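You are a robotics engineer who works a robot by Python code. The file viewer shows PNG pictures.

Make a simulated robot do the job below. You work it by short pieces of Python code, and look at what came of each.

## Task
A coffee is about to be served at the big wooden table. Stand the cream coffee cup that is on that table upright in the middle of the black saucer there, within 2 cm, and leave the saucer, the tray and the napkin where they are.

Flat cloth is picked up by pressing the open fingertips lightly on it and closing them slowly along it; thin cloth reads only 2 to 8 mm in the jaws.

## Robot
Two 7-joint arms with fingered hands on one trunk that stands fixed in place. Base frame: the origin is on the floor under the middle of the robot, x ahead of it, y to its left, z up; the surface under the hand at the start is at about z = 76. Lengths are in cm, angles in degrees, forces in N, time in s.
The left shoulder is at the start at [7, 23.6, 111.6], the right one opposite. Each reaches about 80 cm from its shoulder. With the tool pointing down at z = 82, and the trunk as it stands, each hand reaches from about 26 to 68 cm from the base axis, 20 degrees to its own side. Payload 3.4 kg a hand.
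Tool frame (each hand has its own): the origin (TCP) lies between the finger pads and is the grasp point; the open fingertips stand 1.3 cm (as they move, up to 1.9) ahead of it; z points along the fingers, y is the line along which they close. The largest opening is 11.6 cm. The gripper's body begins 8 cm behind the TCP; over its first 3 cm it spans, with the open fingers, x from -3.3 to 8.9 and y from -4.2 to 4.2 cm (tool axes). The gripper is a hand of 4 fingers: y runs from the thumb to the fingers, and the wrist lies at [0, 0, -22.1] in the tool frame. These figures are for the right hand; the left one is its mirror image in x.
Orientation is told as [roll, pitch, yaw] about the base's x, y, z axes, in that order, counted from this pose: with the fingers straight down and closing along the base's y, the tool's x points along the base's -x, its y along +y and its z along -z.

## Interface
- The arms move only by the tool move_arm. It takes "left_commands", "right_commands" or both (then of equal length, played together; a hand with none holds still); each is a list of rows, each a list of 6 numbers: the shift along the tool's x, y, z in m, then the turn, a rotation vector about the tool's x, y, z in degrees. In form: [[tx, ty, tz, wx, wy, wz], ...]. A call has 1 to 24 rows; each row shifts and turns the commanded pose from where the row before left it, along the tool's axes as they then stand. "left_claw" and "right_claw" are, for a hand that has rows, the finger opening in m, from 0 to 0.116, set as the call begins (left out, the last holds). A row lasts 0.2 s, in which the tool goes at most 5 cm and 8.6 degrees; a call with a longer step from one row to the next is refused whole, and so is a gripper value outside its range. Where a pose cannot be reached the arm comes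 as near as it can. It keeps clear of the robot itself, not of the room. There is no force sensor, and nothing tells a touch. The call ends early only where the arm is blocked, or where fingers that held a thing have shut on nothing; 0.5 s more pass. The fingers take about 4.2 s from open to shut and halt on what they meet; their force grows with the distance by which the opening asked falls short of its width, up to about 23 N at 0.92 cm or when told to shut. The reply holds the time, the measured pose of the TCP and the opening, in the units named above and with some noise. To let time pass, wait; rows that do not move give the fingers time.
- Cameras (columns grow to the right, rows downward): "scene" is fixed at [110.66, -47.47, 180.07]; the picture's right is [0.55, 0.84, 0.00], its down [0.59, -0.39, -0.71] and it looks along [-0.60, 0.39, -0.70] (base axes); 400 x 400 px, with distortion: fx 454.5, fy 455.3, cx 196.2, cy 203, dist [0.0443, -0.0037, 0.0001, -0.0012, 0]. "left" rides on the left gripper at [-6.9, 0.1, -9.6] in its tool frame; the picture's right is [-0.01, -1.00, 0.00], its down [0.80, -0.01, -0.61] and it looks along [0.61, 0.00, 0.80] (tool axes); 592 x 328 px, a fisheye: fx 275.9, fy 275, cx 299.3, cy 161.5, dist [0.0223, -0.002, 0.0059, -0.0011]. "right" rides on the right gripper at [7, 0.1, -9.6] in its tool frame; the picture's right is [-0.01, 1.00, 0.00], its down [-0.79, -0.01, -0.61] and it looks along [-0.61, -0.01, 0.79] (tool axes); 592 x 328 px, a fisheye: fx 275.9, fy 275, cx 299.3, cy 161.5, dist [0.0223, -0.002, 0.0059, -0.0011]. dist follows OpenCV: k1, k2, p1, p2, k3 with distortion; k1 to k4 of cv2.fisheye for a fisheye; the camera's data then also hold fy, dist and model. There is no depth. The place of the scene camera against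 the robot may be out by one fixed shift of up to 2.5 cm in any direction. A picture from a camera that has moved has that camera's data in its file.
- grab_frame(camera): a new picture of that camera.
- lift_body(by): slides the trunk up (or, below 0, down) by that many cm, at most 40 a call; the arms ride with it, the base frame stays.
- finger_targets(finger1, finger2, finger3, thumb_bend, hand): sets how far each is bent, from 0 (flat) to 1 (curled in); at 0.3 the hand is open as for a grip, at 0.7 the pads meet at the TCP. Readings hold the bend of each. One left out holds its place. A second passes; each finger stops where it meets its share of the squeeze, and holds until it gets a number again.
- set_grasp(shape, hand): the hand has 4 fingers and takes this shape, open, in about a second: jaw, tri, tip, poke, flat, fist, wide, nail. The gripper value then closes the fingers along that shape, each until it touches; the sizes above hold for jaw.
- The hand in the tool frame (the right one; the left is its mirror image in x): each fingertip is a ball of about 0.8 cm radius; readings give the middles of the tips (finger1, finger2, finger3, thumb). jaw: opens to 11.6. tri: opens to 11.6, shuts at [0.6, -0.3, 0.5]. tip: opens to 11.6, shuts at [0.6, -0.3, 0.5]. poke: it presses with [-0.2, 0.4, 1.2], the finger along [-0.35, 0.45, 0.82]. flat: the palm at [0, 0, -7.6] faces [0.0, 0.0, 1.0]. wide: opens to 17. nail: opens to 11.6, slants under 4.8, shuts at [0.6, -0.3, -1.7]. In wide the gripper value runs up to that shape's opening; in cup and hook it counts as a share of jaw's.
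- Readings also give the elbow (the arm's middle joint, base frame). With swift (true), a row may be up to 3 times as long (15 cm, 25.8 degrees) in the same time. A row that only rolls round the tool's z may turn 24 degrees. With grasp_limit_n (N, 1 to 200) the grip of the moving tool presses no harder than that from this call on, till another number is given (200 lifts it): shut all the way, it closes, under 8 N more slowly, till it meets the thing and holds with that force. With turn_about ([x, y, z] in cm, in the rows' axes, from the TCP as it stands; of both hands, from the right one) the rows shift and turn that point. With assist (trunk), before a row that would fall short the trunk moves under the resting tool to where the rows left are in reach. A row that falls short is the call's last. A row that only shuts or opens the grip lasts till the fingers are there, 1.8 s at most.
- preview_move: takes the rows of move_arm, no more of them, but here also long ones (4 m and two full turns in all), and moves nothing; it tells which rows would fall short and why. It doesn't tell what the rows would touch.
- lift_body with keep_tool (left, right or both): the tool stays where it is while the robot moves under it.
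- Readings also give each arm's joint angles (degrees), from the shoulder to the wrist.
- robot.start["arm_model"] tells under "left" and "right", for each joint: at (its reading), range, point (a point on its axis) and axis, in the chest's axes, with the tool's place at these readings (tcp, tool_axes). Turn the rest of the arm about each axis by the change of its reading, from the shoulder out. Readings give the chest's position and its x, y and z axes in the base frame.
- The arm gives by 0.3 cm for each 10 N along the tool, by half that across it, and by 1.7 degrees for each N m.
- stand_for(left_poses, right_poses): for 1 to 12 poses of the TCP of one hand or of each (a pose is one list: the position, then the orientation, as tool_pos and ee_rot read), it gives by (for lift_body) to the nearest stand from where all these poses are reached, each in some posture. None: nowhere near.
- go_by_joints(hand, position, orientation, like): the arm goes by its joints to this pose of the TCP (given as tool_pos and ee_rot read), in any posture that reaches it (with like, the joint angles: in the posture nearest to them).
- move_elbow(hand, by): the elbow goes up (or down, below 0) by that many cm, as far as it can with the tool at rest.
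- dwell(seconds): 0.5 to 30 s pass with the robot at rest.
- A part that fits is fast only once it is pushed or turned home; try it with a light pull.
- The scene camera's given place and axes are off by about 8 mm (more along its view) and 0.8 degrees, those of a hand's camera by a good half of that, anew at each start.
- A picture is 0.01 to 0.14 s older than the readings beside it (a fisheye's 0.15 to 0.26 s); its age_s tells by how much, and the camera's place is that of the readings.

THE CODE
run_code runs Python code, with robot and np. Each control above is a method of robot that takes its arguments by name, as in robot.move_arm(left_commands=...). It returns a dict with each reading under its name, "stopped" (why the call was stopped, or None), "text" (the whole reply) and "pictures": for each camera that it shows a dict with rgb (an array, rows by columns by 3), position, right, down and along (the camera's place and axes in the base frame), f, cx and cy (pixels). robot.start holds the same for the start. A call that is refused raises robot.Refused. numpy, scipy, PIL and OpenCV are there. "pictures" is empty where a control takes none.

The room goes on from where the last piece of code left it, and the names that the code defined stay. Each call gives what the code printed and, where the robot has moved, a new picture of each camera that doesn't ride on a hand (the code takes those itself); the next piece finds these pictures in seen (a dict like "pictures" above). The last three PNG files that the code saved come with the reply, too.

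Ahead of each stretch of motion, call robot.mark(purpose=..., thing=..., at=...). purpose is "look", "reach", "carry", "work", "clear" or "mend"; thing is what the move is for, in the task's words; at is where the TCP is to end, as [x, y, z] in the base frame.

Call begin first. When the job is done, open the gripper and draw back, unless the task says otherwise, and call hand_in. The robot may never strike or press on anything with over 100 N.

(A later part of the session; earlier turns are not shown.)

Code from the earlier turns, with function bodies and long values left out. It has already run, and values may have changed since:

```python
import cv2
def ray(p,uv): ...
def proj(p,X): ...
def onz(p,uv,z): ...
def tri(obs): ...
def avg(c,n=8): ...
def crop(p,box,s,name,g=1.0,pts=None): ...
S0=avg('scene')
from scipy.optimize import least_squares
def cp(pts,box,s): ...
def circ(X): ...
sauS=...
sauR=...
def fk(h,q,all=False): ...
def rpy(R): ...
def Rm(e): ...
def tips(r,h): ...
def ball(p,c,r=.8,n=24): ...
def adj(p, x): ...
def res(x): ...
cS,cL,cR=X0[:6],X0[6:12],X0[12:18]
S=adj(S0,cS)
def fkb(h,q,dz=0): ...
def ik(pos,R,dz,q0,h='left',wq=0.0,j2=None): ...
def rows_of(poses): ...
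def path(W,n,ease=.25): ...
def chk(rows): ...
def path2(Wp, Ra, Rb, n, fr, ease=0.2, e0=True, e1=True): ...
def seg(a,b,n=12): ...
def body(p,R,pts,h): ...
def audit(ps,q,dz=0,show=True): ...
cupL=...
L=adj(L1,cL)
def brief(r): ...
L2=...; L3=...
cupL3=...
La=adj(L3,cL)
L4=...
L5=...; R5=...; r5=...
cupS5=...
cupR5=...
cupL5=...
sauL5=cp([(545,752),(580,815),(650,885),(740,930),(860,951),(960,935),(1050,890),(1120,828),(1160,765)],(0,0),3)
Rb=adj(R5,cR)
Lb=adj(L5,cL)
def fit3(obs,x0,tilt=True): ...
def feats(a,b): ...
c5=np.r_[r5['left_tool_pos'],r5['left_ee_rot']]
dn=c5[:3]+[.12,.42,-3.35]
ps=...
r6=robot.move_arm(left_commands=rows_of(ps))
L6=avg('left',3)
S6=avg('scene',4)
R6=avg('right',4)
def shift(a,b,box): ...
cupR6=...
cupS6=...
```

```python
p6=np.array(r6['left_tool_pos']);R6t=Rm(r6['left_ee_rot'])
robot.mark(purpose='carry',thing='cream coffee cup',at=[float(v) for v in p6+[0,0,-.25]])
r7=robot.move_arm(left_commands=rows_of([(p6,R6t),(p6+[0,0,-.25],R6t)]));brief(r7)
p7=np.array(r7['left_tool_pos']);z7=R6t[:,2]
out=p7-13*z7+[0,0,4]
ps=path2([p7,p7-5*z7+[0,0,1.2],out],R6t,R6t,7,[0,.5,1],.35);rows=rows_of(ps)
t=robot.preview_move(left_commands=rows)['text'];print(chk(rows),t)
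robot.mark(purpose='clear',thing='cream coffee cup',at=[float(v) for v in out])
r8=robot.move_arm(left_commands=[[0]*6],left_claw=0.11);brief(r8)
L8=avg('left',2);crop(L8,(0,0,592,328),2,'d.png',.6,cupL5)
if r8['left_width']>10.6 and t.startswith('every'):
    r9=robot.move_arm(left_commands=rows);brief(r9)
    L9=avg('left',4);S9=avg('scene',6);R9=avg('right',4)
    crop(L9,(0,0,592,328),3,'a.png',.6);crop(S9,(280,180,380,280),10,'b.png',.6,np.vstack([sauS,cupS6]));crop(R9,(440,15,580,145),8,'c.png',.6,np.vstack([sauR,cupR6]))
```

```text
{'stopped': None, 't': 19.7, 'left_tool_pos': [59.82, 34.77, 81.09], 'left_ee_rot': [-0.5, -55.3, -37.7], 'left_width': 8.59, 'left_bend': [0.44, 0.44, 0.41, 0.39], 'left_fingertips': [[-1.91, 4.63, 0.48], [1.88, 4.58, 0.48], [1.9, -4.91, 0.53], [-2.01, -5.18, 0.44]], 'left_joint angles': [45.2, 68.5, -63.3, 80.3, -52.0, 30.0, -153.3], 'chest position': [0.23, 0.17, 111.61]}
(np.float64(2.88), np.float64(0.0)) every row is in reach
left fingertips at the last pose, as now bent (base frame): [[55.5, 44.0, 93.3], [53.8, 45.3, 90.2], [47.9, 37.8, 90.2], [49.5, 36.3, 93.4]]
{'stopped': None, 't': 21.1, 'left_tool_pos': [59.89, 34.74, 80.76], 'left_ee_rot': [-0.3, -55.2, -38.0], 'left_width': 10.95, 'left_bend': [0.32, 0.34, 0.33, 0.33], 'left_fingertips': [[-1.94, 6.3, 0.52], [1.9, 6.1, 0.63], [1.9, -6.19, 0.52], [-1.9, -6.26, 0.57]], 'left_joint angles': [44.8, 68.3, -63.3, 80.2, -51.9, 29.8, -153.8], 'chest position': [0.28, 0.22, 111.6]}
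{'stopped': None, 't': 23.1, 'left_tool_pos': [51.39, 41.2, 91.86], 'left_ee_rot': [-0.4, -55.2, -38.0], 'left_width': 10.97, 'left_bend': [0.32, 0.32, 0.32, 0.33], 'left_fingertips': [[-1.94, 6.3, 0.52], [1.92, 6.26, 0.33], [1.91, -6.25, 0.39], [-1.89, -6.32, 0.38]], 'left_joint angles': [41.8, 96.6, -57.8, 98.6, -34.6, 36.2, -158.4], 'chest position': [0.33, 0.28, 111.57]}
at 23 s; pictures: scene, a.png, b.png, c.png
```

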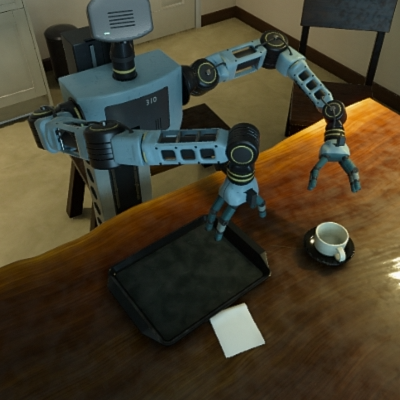

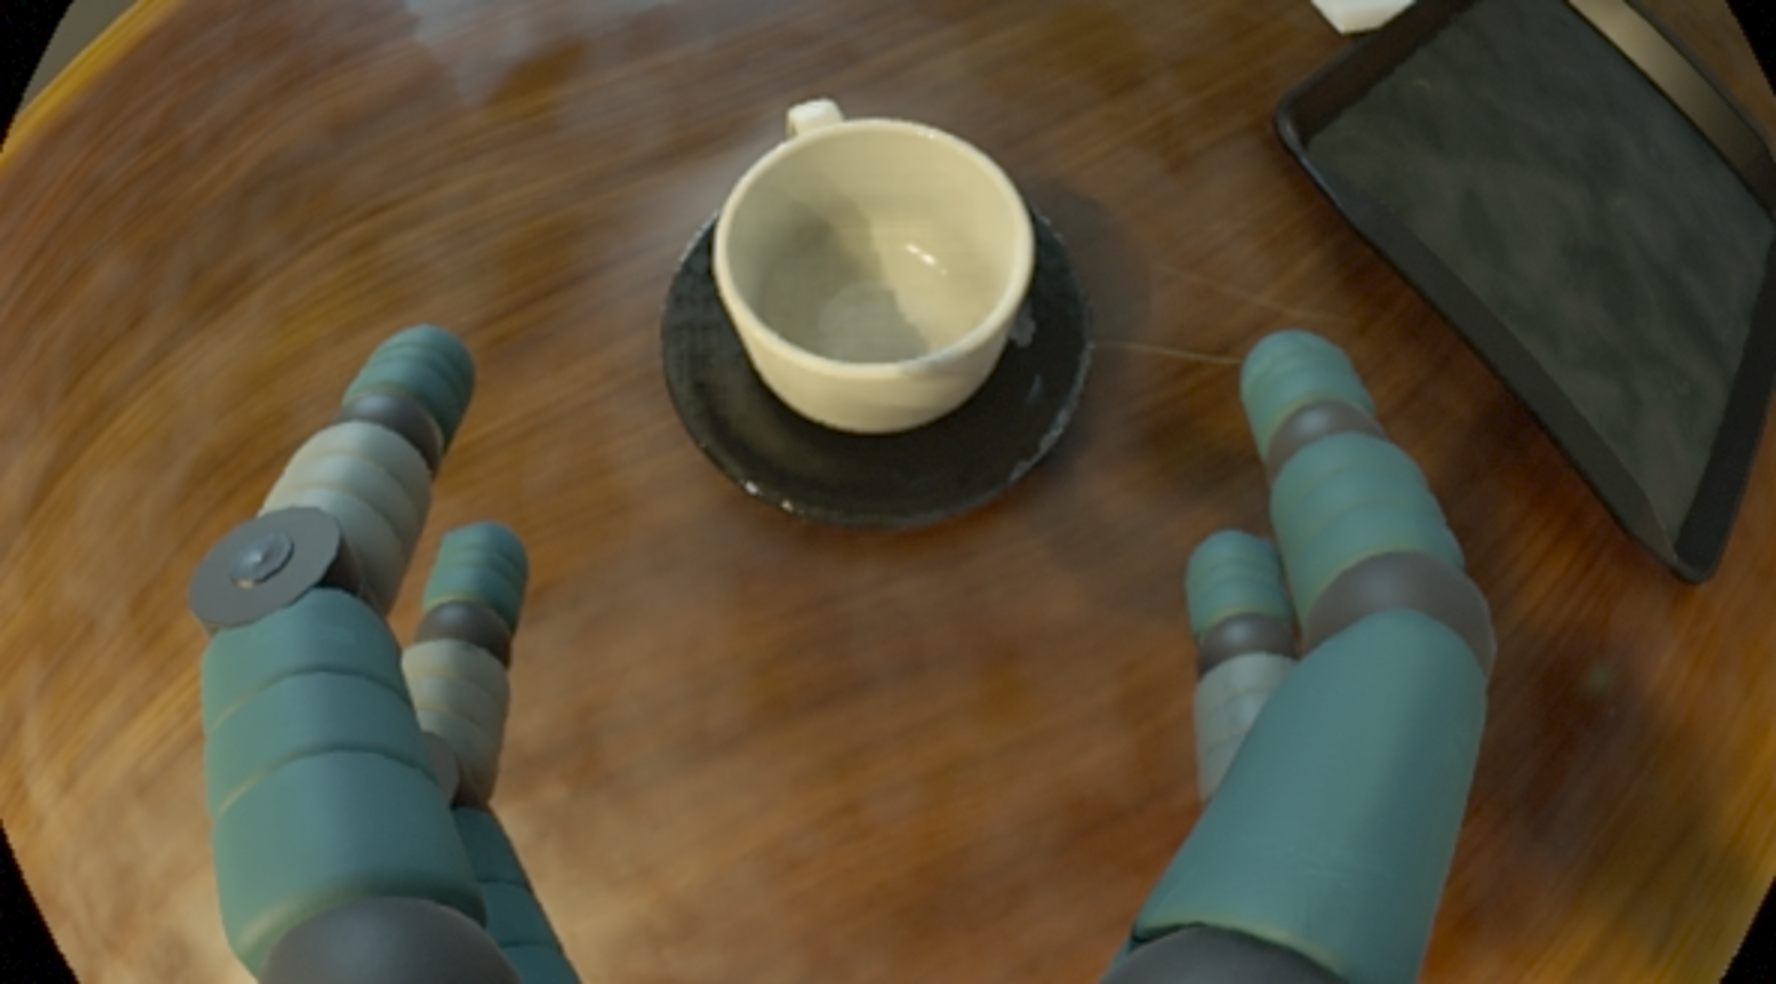

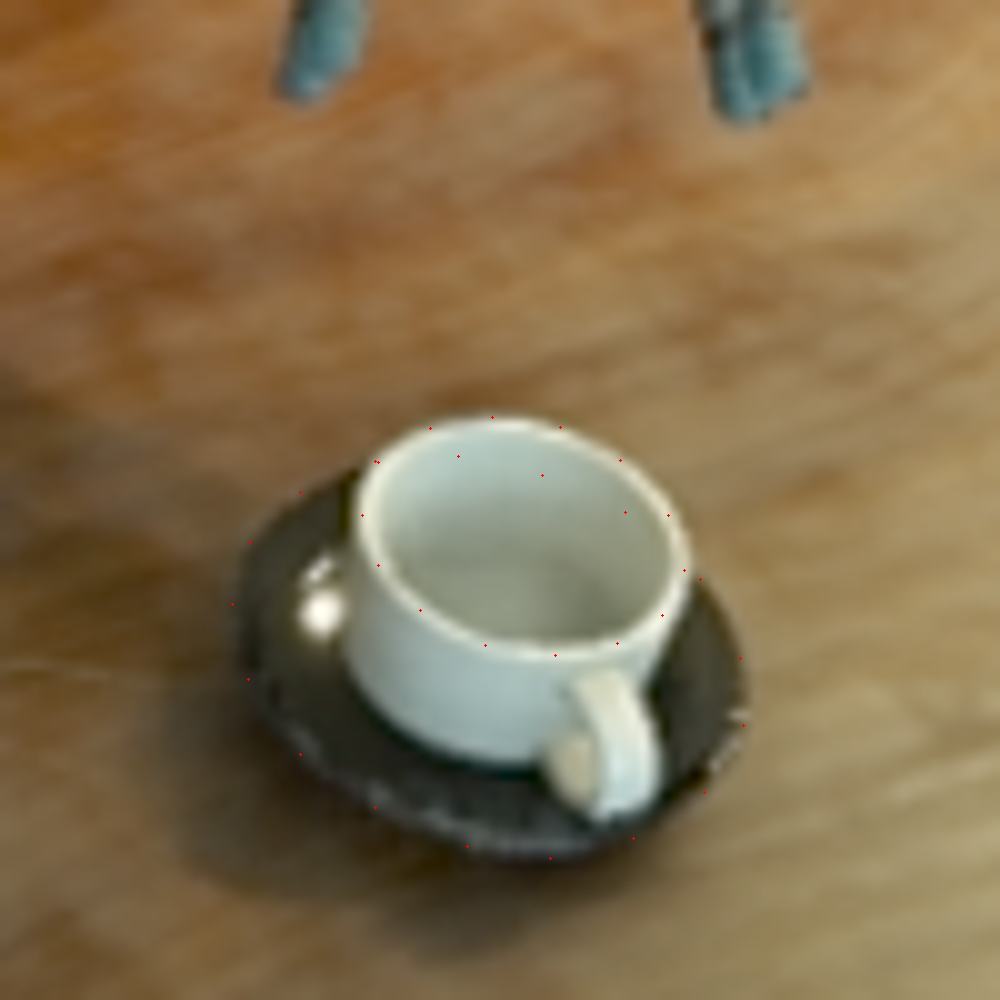

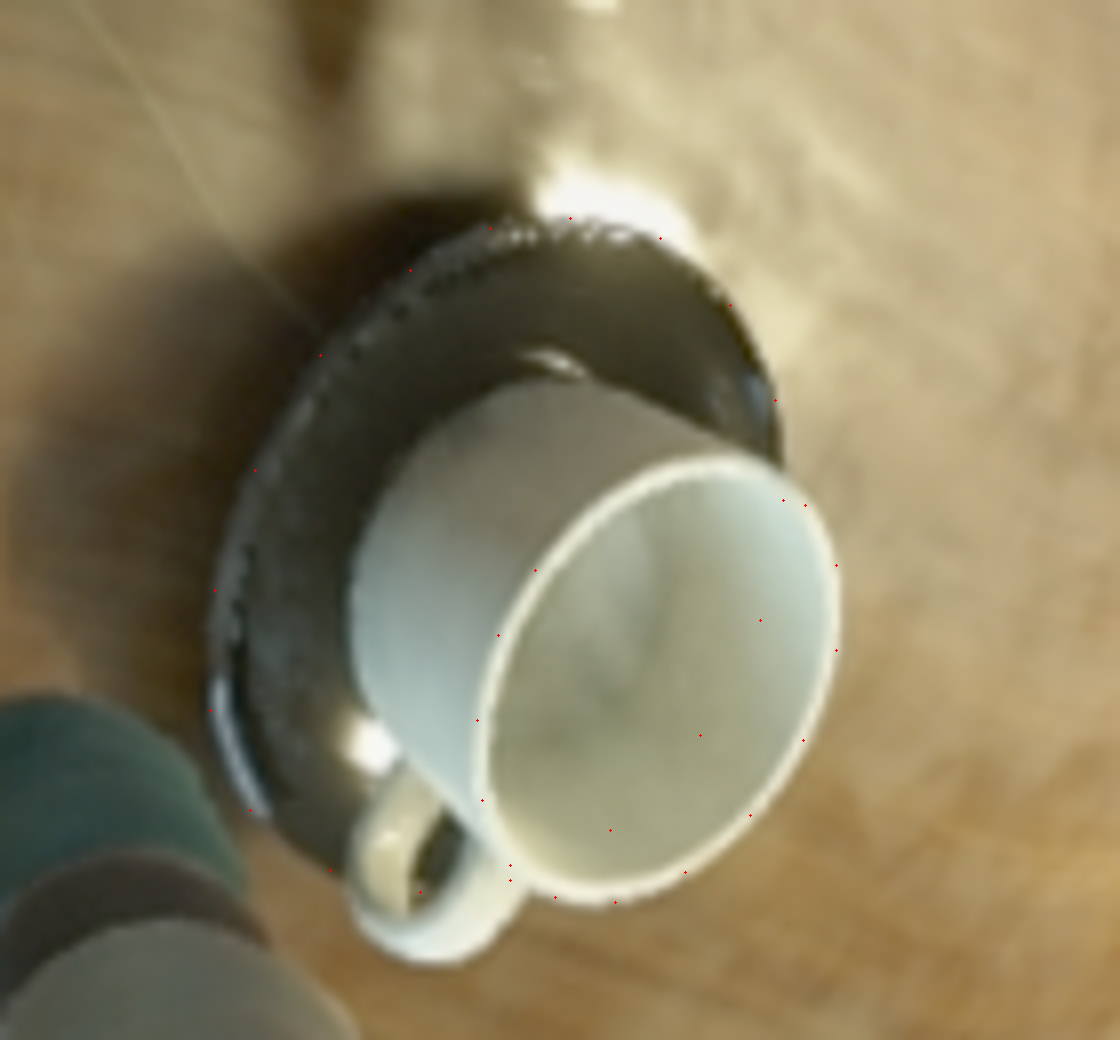

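```python
cupL9=cp([(713,255),(725,200),(765,152),(820,125),(875,118),(935,128),(990,162),(1025,210),(1035,255),(1015,310),(965,355),(880,377),(800,365),(740,322)],(0,0),3)
sauL9=cp([(715,215),(675,272),(660,340),(675,410),(720,472),(790,514),(875,528),(960,514),(1035,468),(1080,400),(1093,330),(1075,260),(1040,215)],(0,0),3)
Lc=adj(L9,cL);Rc=adj(R9,cR)
print('cup',fit3([(S,cupS6,.12),(Rc,cupR6,.08),(Lc,cupL9,.08)],[59.5,34.5,83,4.6]))
print('saucer',fit3([(S,sauS,.12),(Rc,sauR,.08),(Lc,sauL9,.08)],[59.5,34.5,78,7.5]))
print('napkin px',shift(S0,S9,(205,298,270,362)),'tray px',shift(S0,S9,(100,255,200,352)))
```

```text
cup (array([59.86, 34.53, 82.95,  4.59]), array([-1.16,  0.88]), np.float64(211.2))
saucer (array([59.8 , 34.54, 77.9 ,  7.49]), array([ 0.49, -0.43]), np.float64(195.8))
napkin px [-0. -0.] tray px [ 0.06 -0.  ]
at 23 s; pictures: none, as the robot has not moved
```

Request:
hand_in()

```text
Handed in.
```

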